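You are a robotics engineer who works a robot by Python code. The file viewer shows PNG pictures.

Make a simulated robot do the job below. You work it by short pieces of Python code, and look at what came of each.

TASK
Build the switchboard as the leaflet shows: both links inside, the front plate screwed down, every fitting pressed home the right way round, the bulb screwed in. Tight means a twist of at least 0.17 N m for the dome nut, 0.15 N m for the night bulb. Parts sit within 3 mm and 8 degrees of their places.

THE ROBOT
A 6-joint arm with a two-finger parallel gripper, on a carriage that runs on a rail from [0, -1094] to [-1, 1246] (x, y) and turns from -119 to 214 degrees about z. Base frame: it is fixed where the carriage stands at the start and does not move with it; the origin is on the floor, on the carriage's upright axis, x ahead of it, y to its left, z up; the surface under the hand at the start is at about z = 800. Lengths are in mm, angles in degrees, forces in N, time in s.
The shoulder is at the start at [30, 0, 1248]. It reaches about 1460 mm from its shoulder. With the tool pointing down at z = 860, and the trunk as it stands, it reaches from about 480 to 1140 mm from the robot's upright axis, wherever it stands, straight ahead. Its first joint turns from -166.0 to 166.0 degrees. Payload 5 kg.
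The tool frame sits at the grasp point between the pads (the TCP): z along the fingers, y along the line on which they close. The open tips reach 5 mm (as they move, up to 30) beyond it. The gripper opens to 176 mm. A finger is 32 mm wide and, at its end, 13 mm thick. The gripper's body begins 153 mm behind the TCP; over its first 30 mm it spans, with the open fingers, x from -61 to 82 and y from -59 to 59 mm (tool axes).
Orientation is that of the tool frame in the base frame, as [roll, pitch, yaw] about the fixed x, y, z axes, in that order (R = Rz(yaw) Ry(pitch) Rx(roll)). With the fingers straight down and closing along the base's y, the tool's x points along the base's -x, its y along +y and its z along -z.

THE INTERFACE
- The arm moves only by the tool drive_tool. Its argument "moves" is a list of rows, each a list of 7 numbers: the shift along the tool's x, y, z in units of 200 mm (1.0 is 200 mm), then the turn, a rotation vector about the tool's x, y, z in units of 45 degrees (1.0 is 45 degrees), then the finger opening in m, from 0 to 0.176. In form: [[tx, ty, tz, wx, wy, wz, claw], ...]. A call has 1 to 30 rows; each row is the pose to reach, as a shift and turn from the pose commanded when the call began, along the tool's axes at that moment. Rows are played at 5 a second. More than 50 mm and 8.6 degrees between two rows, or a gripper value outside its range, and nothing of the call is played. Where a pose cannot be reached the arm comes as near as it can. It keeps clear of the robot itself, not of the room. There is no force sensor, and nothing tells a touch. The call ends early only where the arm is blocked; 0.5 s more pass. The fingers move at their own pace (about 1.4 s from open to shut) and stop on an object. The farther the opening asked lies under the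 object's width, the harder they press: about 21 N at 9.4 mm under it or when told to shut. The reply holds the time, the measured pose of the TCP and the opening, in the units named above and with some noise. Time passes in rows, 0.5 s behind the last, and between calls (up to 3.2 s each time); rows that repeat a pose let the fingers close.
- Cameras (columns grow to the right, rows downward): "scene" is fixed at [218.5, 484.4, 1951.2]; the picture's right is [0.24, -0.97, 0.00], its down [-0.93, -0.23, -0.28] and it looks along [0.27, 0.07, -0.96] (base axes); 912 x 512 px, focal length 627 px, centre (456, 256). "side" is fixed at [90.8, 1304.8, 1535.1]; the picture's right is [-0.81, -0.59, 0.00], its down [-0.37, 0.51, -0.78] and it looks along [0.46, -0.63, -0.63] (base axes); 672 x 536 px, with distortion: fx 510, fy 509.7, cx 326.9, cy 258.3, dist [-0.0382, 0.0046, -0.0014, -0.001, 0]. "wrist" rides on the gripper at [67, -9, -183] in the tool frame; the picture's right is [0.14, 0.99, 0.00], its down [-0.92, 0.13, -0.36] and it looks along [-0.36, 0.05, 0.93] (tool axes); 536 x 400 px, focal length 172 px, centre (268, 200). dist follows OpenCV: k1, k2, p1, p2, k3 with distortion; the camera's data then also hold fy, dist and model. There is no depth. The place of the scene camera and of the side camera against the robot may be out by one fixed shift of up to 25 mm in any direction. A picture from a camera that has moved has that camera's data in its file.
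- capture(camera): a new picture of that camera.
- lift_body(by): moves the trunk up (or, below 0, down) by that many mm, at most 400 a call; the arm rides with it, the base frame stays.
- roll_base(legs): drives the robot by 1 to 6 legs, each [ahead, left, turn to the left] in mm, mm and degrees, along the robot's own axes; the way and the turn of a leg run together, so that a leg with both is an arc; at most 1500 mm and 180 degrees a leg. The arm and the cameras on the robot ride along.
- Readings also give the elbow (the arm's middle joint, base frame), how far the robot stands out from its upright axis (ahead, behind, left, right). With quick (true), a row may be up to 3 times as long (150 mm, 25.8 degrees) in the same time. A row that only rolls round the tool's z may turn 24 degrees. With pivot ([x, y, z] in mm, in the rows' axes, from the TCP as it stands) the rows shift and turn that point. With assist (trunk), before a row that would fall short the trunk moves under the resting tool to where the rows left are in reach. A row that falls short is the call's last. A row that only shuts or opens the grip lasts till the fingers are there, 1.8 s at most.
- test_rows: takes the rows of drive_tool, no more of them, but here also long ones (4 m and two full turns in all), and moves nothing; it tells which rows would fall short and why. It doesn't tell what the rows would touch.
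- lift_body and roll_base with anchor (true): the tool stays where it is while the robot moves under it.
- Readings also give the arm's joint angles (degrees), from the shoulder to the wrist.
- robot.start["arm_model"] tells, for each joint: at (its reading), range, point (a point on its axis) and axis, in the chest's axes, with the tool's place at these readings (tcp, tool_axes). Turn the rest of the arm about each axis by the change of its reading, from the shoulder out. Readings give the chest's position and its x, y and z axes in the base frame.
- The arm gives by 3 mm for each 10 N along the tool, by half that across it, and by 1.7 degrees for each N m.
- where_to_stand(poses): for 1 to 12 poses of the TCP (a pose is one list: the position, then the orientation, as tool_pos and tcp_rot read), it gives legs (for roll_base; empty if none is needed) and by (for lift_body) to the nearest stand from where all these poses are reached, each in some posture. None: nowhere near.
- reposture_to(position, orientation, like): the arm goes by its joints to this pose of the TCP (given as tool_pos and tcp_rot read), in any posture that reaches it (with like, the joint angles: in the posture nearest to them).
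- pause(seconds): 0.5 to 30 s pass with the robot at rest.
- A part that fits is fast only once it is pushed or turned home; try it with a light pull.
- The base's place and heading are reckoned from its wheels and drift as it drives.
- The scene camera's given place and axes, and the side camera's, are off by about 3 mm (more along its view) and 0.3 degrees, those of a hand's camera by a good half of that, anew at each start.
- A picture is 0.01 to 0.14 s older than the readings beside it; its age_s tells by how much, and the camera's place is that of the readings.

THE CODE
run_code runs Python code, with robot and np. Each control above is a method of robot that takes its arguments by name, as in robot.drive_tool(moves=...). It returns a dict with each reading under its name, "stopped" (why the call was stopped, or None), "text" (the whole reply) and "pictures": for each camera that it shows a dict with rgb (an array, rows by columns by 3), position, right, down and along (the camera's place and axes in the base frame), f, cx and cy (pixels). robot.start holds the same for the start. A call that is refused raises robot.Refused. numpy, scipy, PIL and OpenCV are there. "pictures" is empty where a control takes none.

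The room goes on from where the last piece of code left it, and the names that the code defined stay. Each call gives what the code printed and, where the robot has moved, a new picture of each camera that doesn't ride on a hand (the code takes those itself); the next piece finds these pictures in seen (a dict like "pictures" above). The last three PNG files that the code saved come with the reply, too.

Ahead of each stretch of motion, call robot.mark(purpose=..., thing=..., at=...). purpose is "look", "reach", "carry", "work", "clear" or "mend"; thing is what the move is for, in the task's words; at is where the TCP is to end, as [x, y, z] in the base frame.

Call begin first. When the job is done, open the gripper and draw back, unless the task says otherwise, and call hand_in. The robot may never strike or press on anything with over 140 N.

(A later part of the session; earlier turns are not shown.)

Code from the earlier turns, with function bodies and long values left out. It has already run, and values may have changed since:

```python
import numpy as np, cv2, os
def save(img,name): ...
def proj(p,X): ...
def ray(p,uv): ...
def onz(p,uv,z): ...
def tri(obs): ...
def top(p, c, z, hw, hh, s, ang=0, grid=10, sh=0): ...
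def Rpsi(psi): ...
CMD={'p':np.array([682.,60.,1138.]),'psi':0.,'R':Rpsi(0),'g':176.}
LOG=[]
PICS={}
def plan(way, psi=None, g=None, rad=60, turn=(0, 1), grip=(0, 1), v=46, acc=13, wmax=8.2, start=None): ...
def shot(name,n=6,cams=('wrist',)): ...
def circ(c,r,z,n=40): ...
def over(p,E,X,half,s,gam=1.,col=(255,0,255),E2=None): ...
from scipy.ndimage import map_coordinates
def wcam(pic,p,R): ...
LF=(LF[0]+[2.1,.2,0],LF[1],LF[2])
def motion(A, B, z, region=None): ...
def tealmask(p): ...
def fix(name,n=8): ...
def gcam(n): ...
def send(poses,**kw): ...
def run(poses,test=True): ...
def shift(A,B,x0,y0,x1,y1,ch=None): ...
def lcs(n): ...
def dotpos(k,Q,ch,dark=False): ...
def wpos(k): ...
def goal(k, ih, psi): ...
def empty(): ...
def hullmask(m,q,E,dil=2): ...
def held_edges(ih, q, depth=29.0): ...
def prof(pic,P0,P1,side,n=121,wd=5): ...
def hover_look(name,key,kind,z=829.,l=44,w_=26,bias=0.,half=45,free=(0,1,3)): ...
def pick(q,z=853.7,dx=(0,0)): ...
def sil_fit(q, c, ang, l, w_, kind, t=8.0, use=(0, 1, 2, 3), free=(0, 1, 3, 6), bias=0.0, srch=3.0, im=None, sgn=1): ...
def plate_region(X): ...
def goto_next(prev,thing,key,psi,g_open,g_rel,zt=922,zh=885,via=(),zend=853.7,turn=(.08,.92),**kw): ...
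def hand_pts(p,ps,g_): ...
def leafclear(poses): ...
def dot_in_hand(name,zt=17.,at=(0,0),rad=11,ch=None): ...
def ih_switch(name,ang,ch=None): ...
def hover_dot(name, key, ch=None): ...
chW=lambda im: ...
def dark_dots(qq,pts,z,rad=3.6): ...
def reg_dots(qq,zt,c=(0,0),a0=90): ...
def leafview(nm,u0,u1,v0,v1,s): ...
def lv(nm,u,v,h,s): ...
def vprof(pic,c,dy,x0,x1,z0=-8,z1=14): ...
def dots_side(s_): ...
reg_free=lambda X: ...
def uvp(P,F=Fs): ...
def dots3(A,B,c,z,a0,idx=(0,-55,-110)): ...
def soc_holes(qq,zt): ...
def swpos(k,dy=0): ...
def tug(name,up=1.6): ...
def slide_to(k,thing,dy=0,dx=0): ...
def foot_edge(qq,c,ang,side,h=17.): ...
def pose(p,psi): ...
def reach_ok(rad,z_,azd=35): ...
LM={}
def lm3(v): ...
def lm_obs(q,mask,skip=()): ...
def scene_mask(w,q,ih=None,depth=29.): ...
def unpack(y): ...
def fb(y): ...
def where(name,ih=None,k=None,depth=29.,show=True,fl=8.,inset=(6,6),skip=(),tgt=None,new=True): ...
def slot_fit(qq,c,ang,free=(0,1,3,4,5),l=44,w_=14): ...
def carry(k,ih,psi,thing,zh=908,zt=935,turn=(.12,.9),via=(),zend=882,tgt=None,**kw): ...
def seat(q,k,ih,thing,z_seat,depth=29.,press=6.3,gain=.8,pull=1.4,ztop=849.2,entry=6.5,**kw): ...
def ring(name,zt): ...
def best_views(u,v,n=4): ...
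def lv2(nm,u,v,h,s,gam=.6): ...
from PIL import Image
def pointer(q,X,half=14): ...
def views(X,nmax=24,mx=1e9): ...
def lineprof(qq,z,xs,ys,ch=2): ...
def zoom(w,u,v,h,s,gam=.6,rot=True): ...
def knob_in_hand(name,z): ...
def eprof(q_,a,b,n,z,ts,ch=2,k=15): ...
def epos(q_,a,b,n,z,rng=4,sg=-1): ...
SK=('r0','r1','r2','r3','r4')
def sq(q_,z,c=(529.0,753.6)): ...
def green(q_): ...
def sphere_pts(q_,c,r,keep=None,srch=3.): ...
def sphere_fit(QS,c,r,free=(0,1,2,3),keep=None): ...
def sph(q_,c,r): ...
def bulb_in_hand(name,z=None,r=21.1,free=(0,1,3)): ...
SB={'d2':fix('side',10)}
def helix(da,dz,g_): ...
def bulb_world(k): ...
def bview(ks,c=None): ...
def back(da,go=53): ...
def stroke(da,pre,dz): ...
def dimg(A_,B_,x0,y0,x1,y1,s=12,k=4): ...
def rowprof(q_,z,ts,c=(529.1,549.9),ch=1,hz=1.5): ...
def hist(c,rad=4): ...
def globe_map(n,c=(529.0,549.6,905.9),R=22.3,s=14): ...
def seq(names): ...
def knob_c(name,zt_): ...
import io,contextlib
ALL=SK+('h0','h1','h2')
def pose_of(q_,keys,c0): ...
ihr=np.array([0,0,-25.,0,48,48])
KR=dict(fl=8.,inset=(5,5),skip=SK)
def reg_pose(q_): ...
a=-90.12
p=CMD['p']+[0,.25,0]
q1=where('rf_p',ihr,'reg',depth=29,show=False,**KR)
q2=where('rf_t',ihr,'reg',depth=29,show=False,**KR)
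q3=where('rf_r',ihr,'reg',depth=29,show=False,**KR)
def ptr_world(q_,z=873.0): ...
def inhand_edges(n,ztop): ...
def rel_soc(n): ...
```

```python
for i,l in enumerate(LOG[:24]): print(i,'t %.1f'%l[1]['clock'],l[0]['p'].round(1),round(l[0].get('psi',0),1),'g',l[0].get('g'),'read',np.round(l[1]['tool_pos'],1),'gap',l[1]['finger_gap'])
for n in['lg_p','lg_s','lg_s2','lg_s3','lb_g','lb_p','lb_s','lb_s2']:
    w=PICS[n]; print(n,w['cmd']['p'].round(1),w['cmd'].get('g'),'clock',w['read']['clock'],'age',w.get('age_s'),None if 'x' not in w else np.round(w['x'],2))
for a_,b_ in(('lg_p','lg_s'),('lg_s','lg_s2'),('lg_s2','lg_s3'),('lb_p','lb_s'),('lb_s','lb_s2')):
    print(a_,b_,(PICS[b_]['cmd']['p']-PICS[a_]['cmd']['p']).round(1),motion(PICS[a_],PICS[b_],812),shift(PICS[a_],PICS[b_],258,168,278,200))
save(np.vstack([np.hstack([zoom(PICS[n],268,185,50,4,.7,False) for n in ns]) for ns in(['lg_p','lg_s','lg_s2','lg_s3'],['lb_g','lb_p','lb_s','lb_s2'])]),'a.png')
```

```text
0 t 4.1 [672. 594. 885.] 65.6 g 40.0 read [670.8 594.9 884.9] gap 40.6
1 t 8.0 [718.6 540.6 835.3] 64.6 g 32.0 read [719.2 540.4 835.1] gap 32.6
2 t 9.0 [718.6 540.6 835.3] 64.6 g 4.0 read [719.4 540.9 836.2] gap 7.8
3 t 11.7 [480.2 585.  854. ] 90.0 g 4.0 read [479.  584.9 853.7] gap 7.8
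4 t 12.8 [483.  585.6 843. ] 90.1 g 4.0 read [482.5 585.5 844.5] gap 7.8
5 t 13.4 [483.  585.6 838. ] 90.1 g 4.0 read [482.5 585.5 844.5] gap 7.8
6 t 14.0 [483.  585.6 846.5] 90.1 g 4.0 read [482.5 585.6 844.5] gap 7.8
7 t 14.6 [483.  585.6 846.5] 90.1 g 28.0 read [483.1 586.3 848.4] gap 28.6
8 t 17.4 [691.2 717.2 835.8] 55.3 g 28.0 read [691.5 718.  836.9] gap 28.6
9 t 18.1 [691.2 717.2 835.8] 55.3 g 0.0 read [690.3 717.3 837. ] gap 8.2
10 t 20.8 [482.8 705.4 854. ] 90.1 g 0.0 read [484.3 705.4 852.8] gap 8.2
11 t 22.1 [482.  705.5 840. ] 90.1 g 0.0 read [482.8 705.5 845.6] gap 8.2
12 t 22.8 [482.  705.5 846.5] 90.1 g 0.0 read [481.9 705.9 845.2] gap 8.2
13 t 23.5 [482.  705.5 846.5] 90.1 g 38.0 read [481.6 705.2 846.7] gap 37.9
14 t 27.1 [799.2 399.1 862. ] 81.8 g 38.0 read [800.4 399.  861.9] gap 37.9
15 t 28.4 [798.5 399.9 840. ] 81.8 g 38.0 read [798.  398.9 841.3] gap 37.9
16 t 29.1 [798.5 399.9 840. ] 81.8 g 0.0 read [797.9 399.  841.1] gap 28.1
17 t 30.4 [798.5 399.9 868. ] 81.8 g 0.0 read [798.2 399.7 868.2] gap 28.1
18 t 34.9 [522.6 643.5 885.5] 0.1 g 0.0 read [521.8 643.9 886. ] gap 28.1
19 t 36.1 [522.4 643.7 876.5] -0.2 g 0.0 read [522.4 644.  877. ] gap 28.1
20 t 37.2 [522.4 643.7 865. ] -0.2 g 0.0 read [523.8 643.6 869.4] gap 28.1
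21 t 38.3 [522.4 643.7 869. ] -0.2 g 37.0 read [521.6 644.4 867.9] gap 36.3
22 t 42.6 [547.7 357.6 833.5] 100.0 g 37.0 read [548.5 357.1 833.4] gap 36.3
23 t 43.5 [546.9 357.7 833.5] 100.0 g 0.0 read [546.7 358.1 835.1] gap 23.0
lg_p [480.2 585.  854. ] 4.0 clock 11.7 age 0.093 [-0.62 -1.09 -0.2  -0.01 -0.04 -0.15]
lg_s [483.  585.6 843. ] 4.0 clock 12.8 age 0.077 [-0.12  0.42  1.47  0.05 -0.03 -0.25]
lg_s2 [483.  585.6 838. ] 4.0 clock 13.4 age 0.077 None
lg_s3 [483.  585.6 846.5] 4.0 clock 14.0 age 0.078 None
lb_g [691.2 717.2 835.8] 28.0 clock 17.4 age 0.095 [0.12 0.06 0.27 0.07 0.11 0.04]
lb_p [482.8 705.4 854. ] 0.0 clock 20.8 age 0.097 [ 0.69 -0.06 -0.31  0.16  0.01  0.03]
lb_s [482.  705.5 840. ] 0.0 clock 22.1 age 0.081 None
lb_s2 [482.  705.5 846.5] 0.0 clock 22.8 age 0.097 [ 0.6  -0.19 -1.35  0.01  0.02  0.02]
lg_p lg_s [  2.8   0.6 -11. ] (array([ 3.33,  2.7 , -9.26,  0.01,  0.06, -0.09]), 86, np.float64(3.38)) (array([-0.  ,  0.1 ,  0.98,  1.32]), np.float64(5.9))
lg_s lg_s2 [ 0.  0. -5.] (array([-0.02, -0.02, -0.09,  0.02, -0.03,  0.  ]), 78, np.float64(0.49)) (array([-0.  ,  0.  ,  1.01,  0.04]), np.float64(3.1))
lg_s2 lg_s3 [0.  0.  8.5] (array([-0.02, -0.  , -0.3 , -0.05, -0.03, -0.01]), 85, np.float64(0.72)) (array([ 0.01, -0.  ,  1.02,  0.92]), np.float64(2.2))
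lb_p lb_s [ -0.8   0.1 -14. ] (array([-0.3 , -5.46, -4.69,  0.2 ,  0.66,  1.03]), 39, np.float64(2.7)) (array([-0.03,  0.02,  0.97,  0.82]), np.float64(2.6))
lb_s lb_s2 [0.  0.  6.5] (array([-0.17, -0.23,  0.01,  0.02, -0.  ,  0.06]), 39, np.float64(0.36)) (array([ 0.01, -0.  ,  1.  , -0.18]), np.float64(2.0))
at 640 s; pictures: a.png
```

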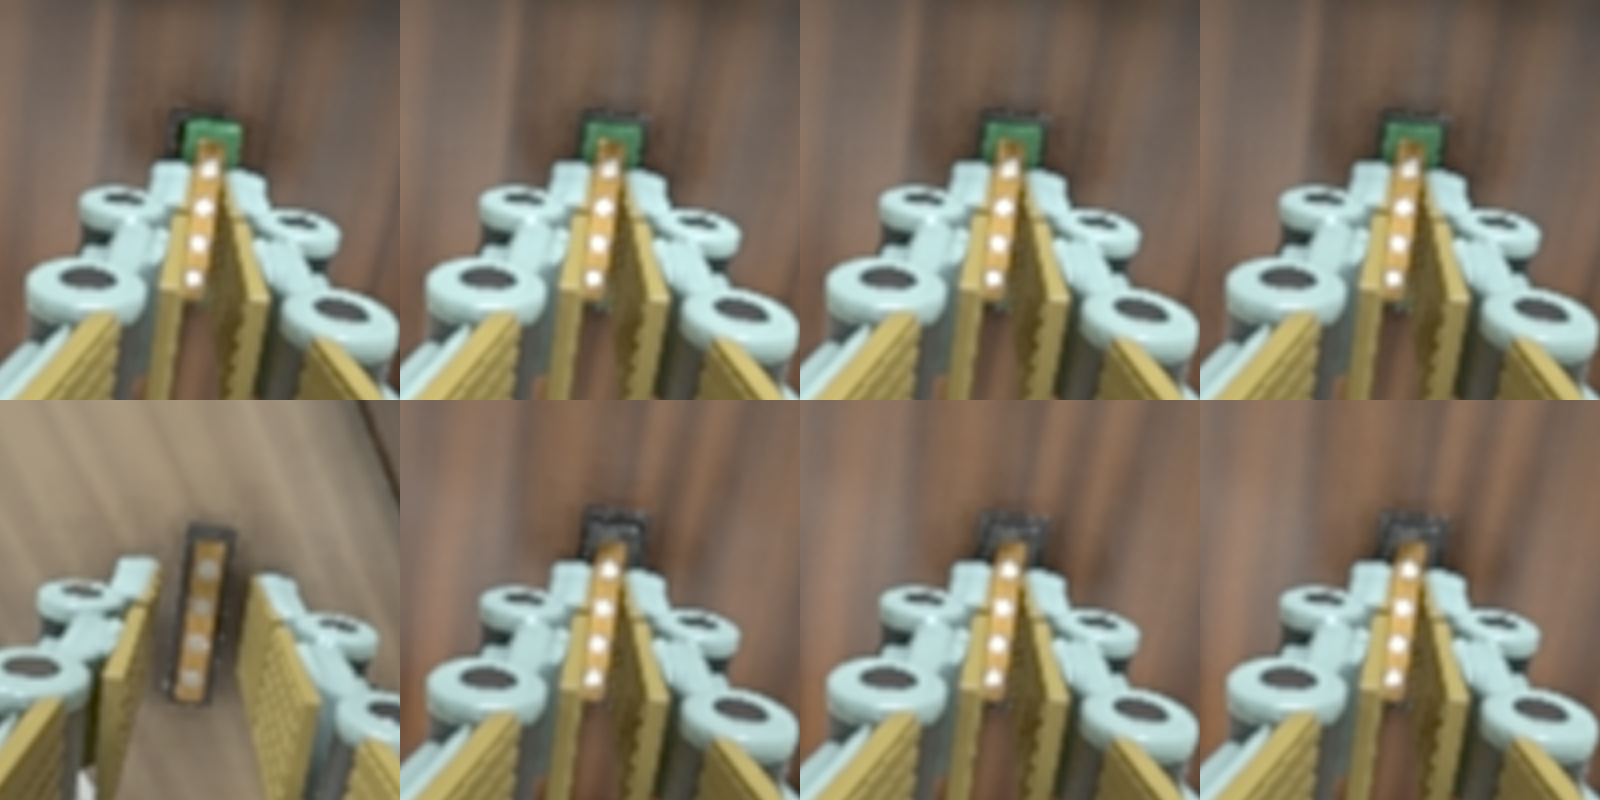

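```python
for k in['s2','s3','s5','s4']:
    c=wpos(k); print(k)
    for i,l in enumerate(LOG[:200]):
        if np.hypot(l[0]['p'][0]-c[0],l[0]['p'][1]-c[1])<4: print('  ',i,'t %.1f (+%.1f)'%(l[1]['clock'],l[1]['clock']-LOG[i-1][1]['clock']),l[0]['p'][2].round(1),'g',l[0]['g'],'read z',np.round(l[1]['tool_pos'][2],1),'gap',l[1]['finger_gap'])
print('reg')
for i in range(179,200): l=LOG[i]; print('  ',i,'t %.1f (+%.1f)'%(l[1]['clock'],l[1]['clock']-LOG[i-1][1]['clock']),l[0]['p'][2].round(1),'g',l[0]['g'],'read z',np.round(l[1]['tool_pos'][2],1))
for n in['reg_p','reg_t','reg_p2','reg_t2','reg_p3','reg_t3','reg_r0','reg_r1','reg_r2','reg_r3','reg_p4','reg_t4','reg_w0','reg_w1','soc_a0','soc_a1']:
    with contextlib.redirect_stdout(io.StringIO()): q_=where(n,None,None,show=False,new=False,skip=ALL)
    print(n,'clock',PICS[n]['read']['clock'],'cmd',PICS[n]['cmd']['p'][2].round(1),'true',q_['tp'].round(2))
```

```text
s2
   131 t 315.9 (+3.8) 908.0 g 0.0 read z 907.5 gap 44.7
   132 t 316.9 (+1.0) 896.8 g 0.0 read z 896.8 gap 44.7
   133 t 318.2 (+1.3) 876.3 g 0.0 read z 880.3 gap 44.7
   134 t 318.9 (+0.7) 884.7 g 0.0 read z 880.4 gap 44.7
   135 t 319.8 (+0.9) 884.7 g 57.0 read z 884.7 gap 57.2
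s3
   139 t 331.8 (+4.9) 908.0 g 0.0 read z 908.2 gap 45.1
   140 t 332.9 (+1.1) 896.4 g 0.0 read z 896.7 gap 45.1
   141 t 334.0 (+1.1) 875.9 g 0.0 read z 881.9 gap 45.1
   142 t 334.6 (+0.6) 884.5 g 0.0 read z 882.0 gap 45.1
   143 t 335.4 (+0.8) 884.5 g 57.0 read z 884.0 gap 57.2
s5
   147 t 346.2 (+5.3) 908.0 g 0.0 read z 909.8 gap 26.1
   148 t 347.2 (+1.0) 896.6 g 0.0 read z 896.6 gap 26.1
   149 t 348.4 (+1.2) 876.1 g 0.0 read z 881.9 gap 26.1
   150 t 349.0 (+0.6) 885.1 g 0.0 read z 882.0 gap 26.1
   151 t 349.9 (+0.9) 885.1 g 38.0 read z 885.1 gap 37.9
s4
   163 t 374.3 (+5.1) 908.0 g 0.0 read z 908.0 gap 45.0
   164 t 375.5 (+1.2) 895.9 g 0.0 read z 896.4 gap 45.0
   165 t 376.6 (+1.1) 875.4 g 0.0 read z 881.2 gap 45.0
   166 t 377.3 (+0.7) 883.8 g 0.0 read z 881.9 gap 45.0
   167 t 378.0 (+0.7) 883.8 g 57.0 read z 883.8 gap 57.4
reg
   179 t 399.9 (+3.0) 908.0 g 0.0 read z 908.7
   180 t 401.0 (+1.1) 896.9 g 0.0 read z 896.1
   181 t 402.2 (+1.2) 876.4 g 0.0 read z 883.4
   182 t 403.0 (+0.8) 886.1 g 0.0 read z 885.7
   183 t 404.1 (+1.1) 873.0 g 0.0 read z 881.6
   184 t 404.9 (+0.8) 885.6 g 0.0 read z 885.5
   185 t 405.9 (+1.0) 868.5 g 0.0 read z 879.4
   186 t 406.7 (+0.8) 881.6 g 0.0 read z 881.5
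   187 t 407.2 (+0.5) 879.3 g 0.0 read z 879.8
   188 t 408.0 (+0.8) 879.3 g 56.0 read z 880.0
   189 t 409.6 (+1.6) 893.0 g 20.0 read z 892.1
   190 t 410.9 (+1.3) 867.5 g 20.0 read z 886.1
   191 t 413.8 (+2.9) 882.3 g 0.0 read z 882.7
   192 t 414.1 (+0.3) 883.7 g 0.0 read z 882.8
   193 t 414.8 (+0.7) 885.1 g 0.0 read z 885.6
   194 t 415.2 (+0.4) 883.7 g 0.0 read z 883.1
   195 t 416.0 (+0.8) 874.0 g 0.0 read z 881.9
   196 t 417.0 (+1.0) 883.7 g 0.0 read z 882.3
   197 t 418.3 (+1.3) 881.3 g 0.0 read z 882.3
   198 t 418.7 (+0.4) 881.3 g 0.0 read z 882.3
   199 t 419.5 (+0.8) 881.3 g 62.0 read z 880.5
reg_p clock 402.2 cmd 876.4 true [529.53 753.82 882.94]
reg_t clock 403.0 cmd 886.1 true [529.98 754.09 885.66]
reg_p2 clock 404.1 cmd 873.0 true [529.85 753.58 882.54]
reg_t2 clock 404.9 cmd 885.6 true [529.89 753.46 885.45]
reg_p3 clock 405.9 cmd 868.5 true [529.79 754.04 878.89]
reg_t3 clock 406.7 cmd 881.6 true [529.16 753.73 881.09]
reg_r0 clock 413.8 cmd 882.3 true [529.48 753.8  882.45]
reg_r1 clock 414.1 cmd 883.7 true [529.47 753.81 882.46]
reg_r2 clock 414.8 cmd 885.1 true [529.46 753.54 884.54]
reg_r3 clock 415.2 cmd 883.7 true [529.3  753.62 883.7 ]
reg_p4 clock 416.0 cmd 874.0 true [529.06 753.48 882.15]
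reg_t4 clock 417.0 cmd 883.7 true [529.2  753.58 882.87]
reg_w0 clock 418.3 cmd 881.3 true [529.96 753.7  882.08]
reg_w1 clock 418.7 cmd 881.3 true [529.94 753.72 882.07]
soc_a0 clock 433.6 cmd 881.5 true [529.64 681.24 881.73]
soc_a1 clock 434.3 cmd 882.8 true [529.6  681.3  882.74]
at 640 s; pictures: none, as the robot has not moved
```

```python
p=CMD['p'].copy()
robot.mark(purpose='clear',thing='regulator',at=[round(p[0],1),round(p[1],1),1030])
r=run(plan([[p[0],p[1],1030]],g=90,grip=(.35,.9),v=40,acc=11))
q=where('end',None,None,show=False,skip=SK)
SE=fix('side',16); CE=fix('scene',10)
c=np.array([494.3,645.8,860.])
save(over(SE,[],c,120,5,.9),'a.png')
save(top(q,c,860,185,135,4,grid=0),'b.png')
Image.fromarray(np.clip(CE['rgb'],0,255).astype(np.uint8)).resize((1824,1024),Image.LANCZOS).save('c.png')
```

```text
t=642.3 cmd [ 530.8  753.4 1030. ] -90.1 err [ 1.   3.2 -0.5] [-0.   -0.    0.02] gap 89.9 q7 147.5 
located [-0.5   1.79 -0.68  0.03  0.04  0.06] 1 marks 32 edge points 0.14  true tcp [ 530.3   755.24 1029.32]
at 642 s; pictures: scene, side, a.png, b.png, c.png
```

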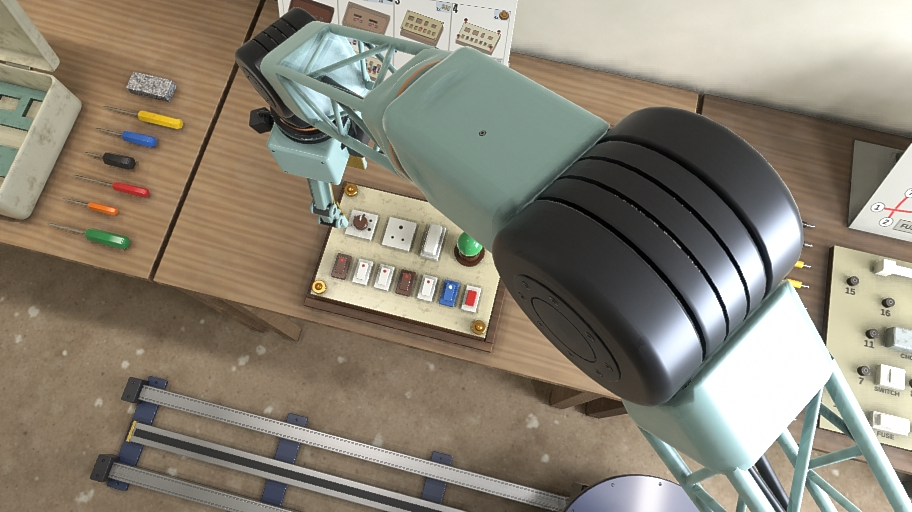

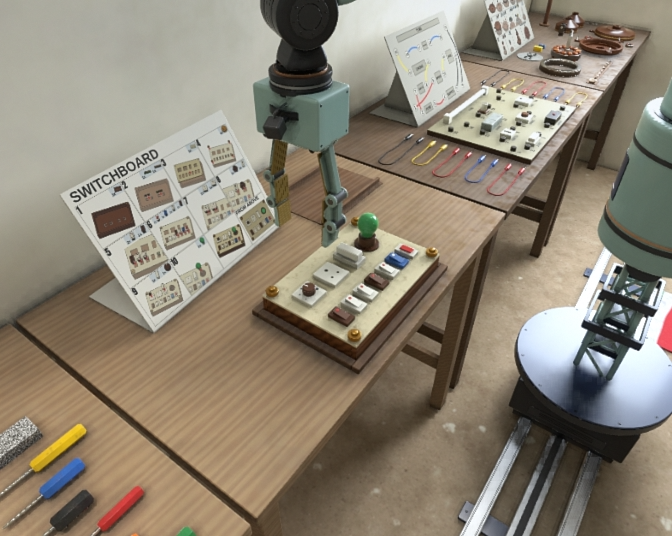

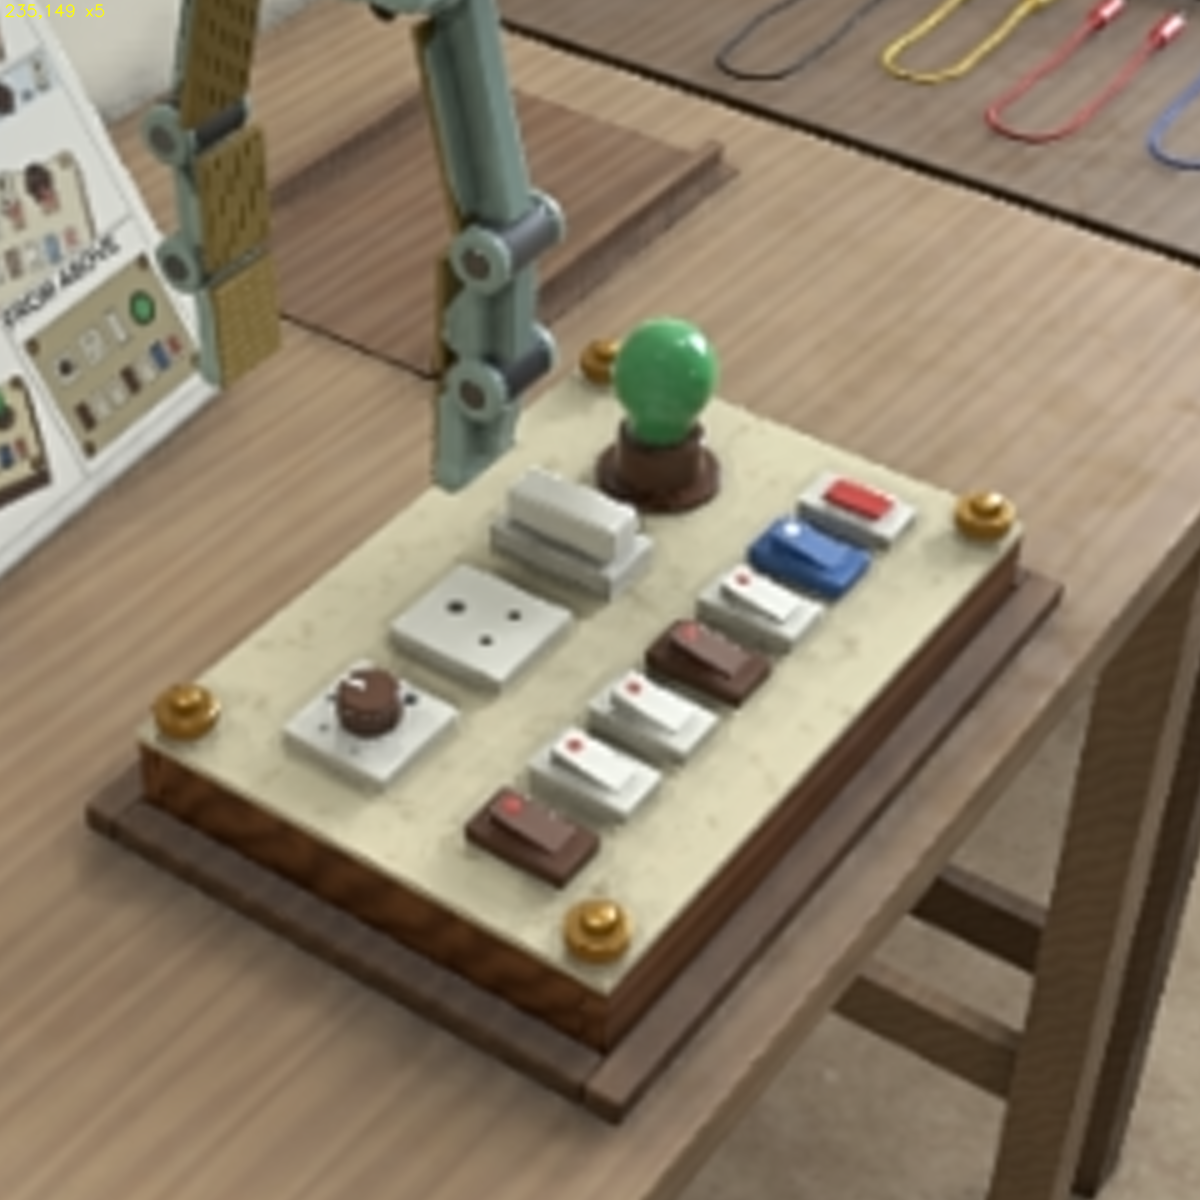

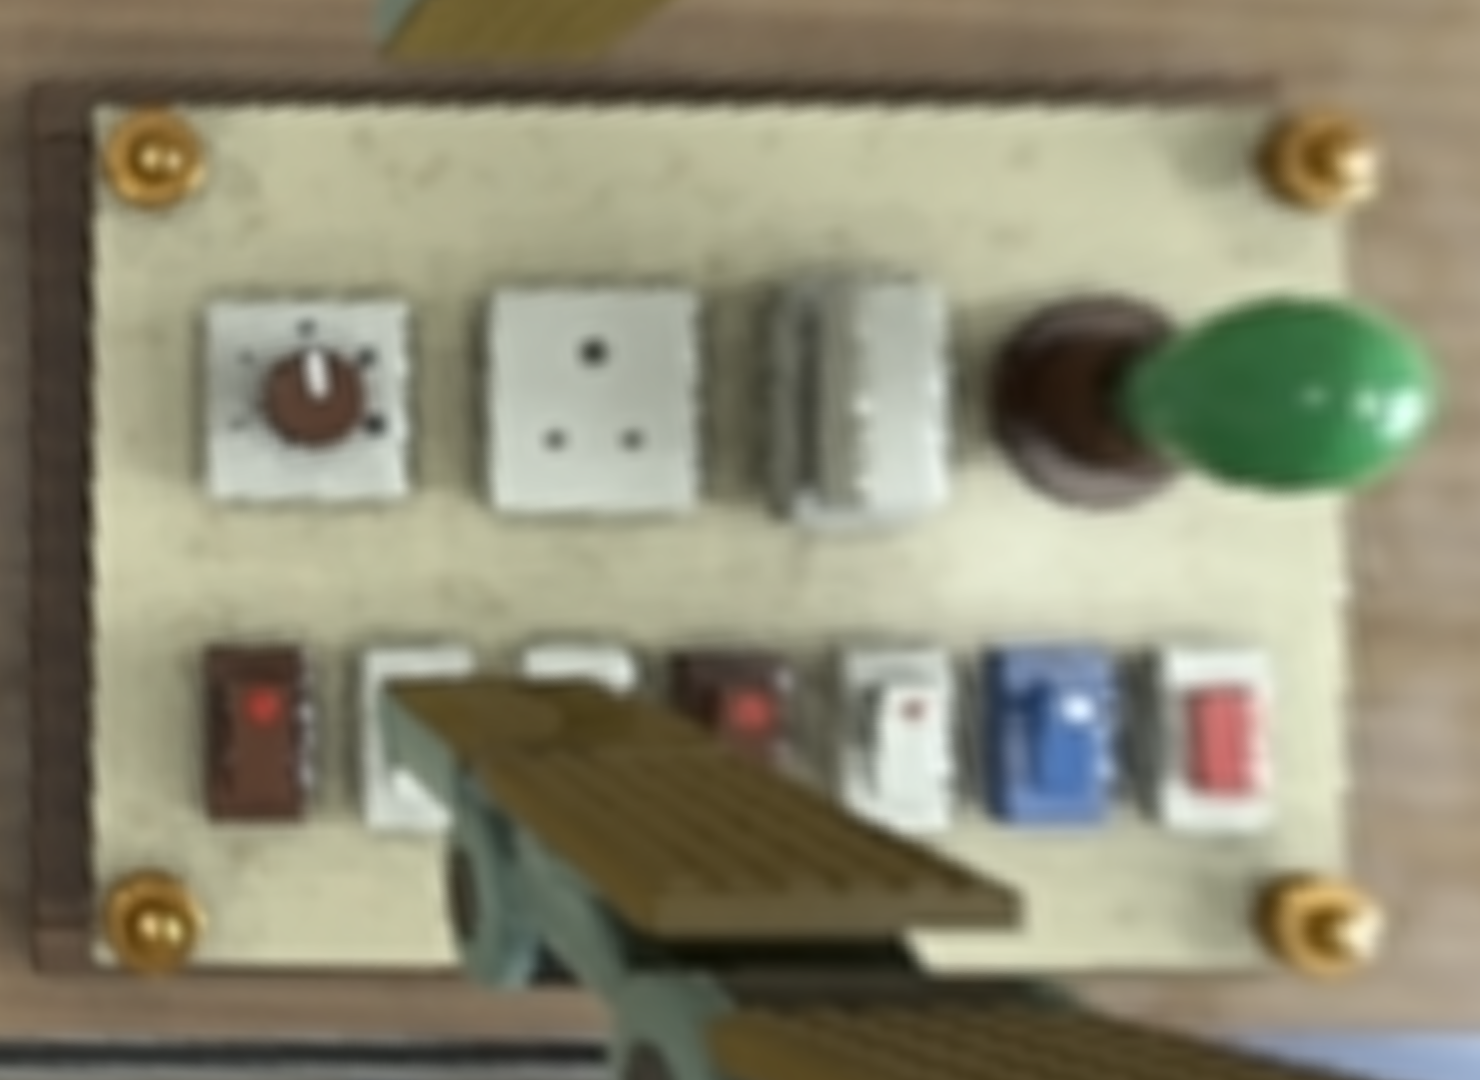

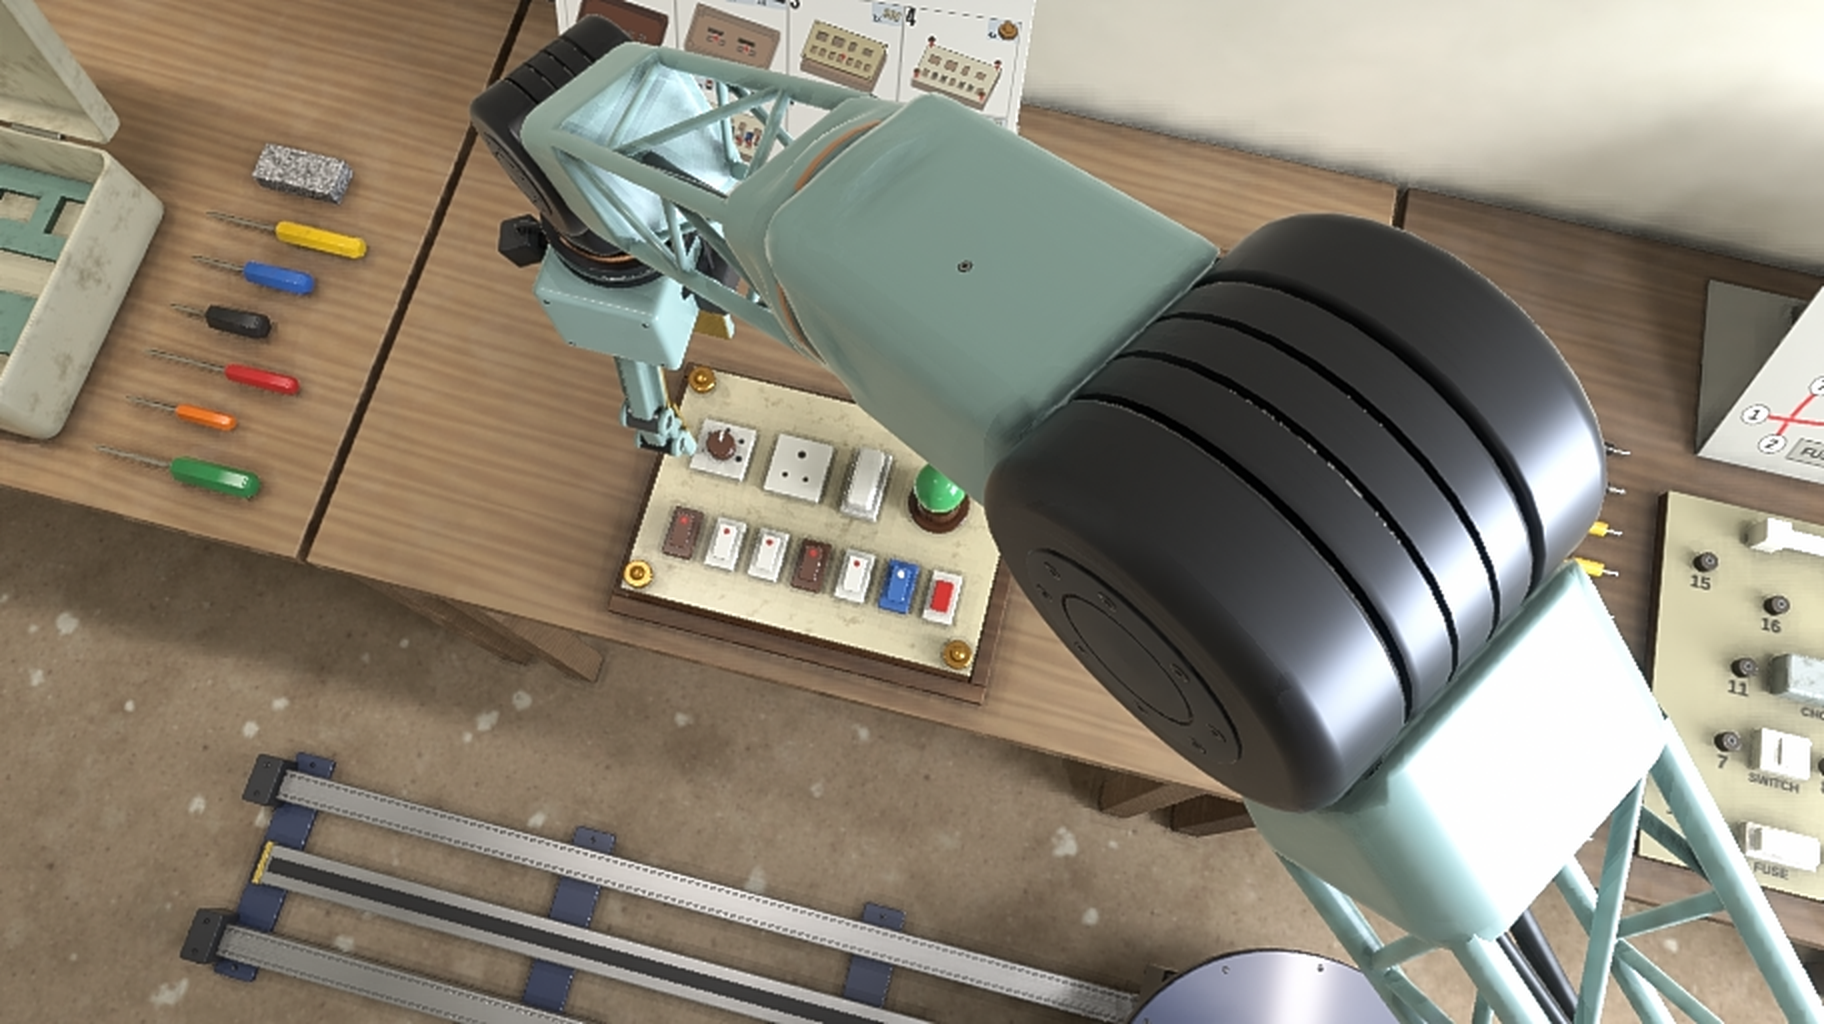

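```python
print('bulb',sphere_fit([SE,CE,q],np.array([529.1,549.7,906.]),21.3))
uvs=[(q_,pointer(q_,np.array([536.3,754.6,873.]),6)[0]) for q_ in(SE,CE)]+[(gcam('rf_r'),pointer(gcam('rf_r'),np.array([536.3,754.6,873.]),7)[0])]
print('knob pointer',tri(uvs))
uv=np.array([60,232.]); g_=gcam('kn_h'); d=ray(g_,uv); n=np.cross(LF[1],LF[2]); X=g_['position']+d*((LF[0]-g_['position'])@n)/(d@n); u0,v0=(X-LF[0])@LF[1],(X-LF[0])@LF[2]
L1=leafview('kn_h',u0-62,u0+52,v0-42,v0+42,7)
B1=top(CE,np.array([494.3,645.8,0]),860,185,135,2.18,grid=0)
h=min(L1.shape[0],B1.shape[0]); save(np.hstack([255*(L1[:h]/255)**.7,B1[:h]]),'a.png')
```

```text
bulb (array([529.18813047, 548.34319261, 902.44053002,  21.81875348]), [37, 39, 41], np.float64(1.52))
knob pointer (array([538.96260091, 756.5588612 , 878.33425223]), [array([ 1.05, -0.21]), array([-0.8 ,  0.85]), array([2.82, 0.03])])
at 642 s; pictures: a.png
```

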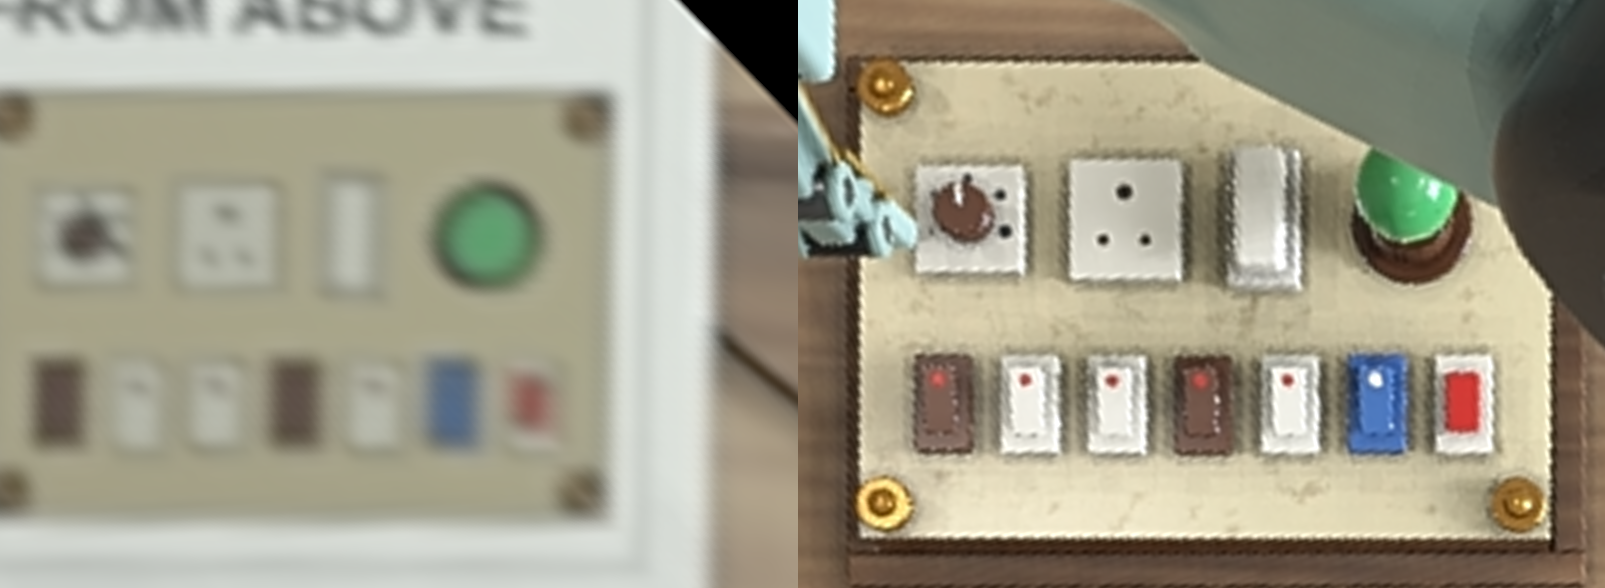

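```python
RC=wpos('reg'); E=circ(RC,12.4,872.3)+circ(RC,12.4,858); c=np.array([529.1,549.7,905.9])
save(np.hstack([over(SE,E,RC+[0,0,14],18,16,.8),over(SE,sph(SE,c,22.5)+circ(c,27,849.2),c-[0,0,20],28.8,10,.8,E2=circ(c,19,874))]),'a.png')
print('bulb now against just after tightening',shift(SB['o'],SE,360,211,371,222))
```

```text
bulb now against just after tightening (array([  0.51,   0.21,   1.09, -15.86]), np.float64(10.3))
at 642 s; pictures: a.png
```

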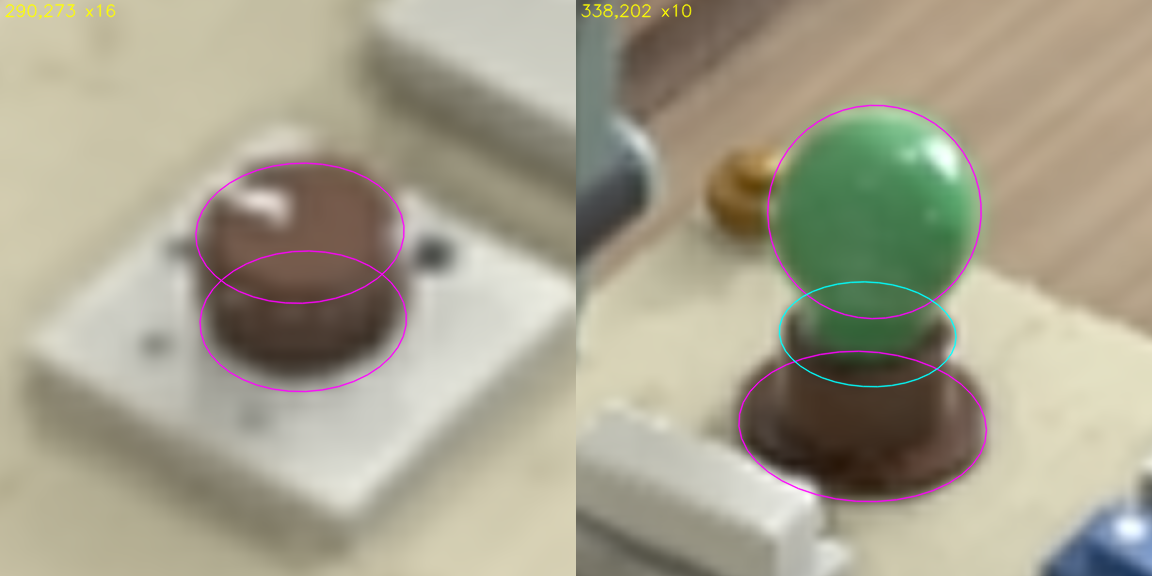

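Request:
hand_in()

```text
Handed in.
```

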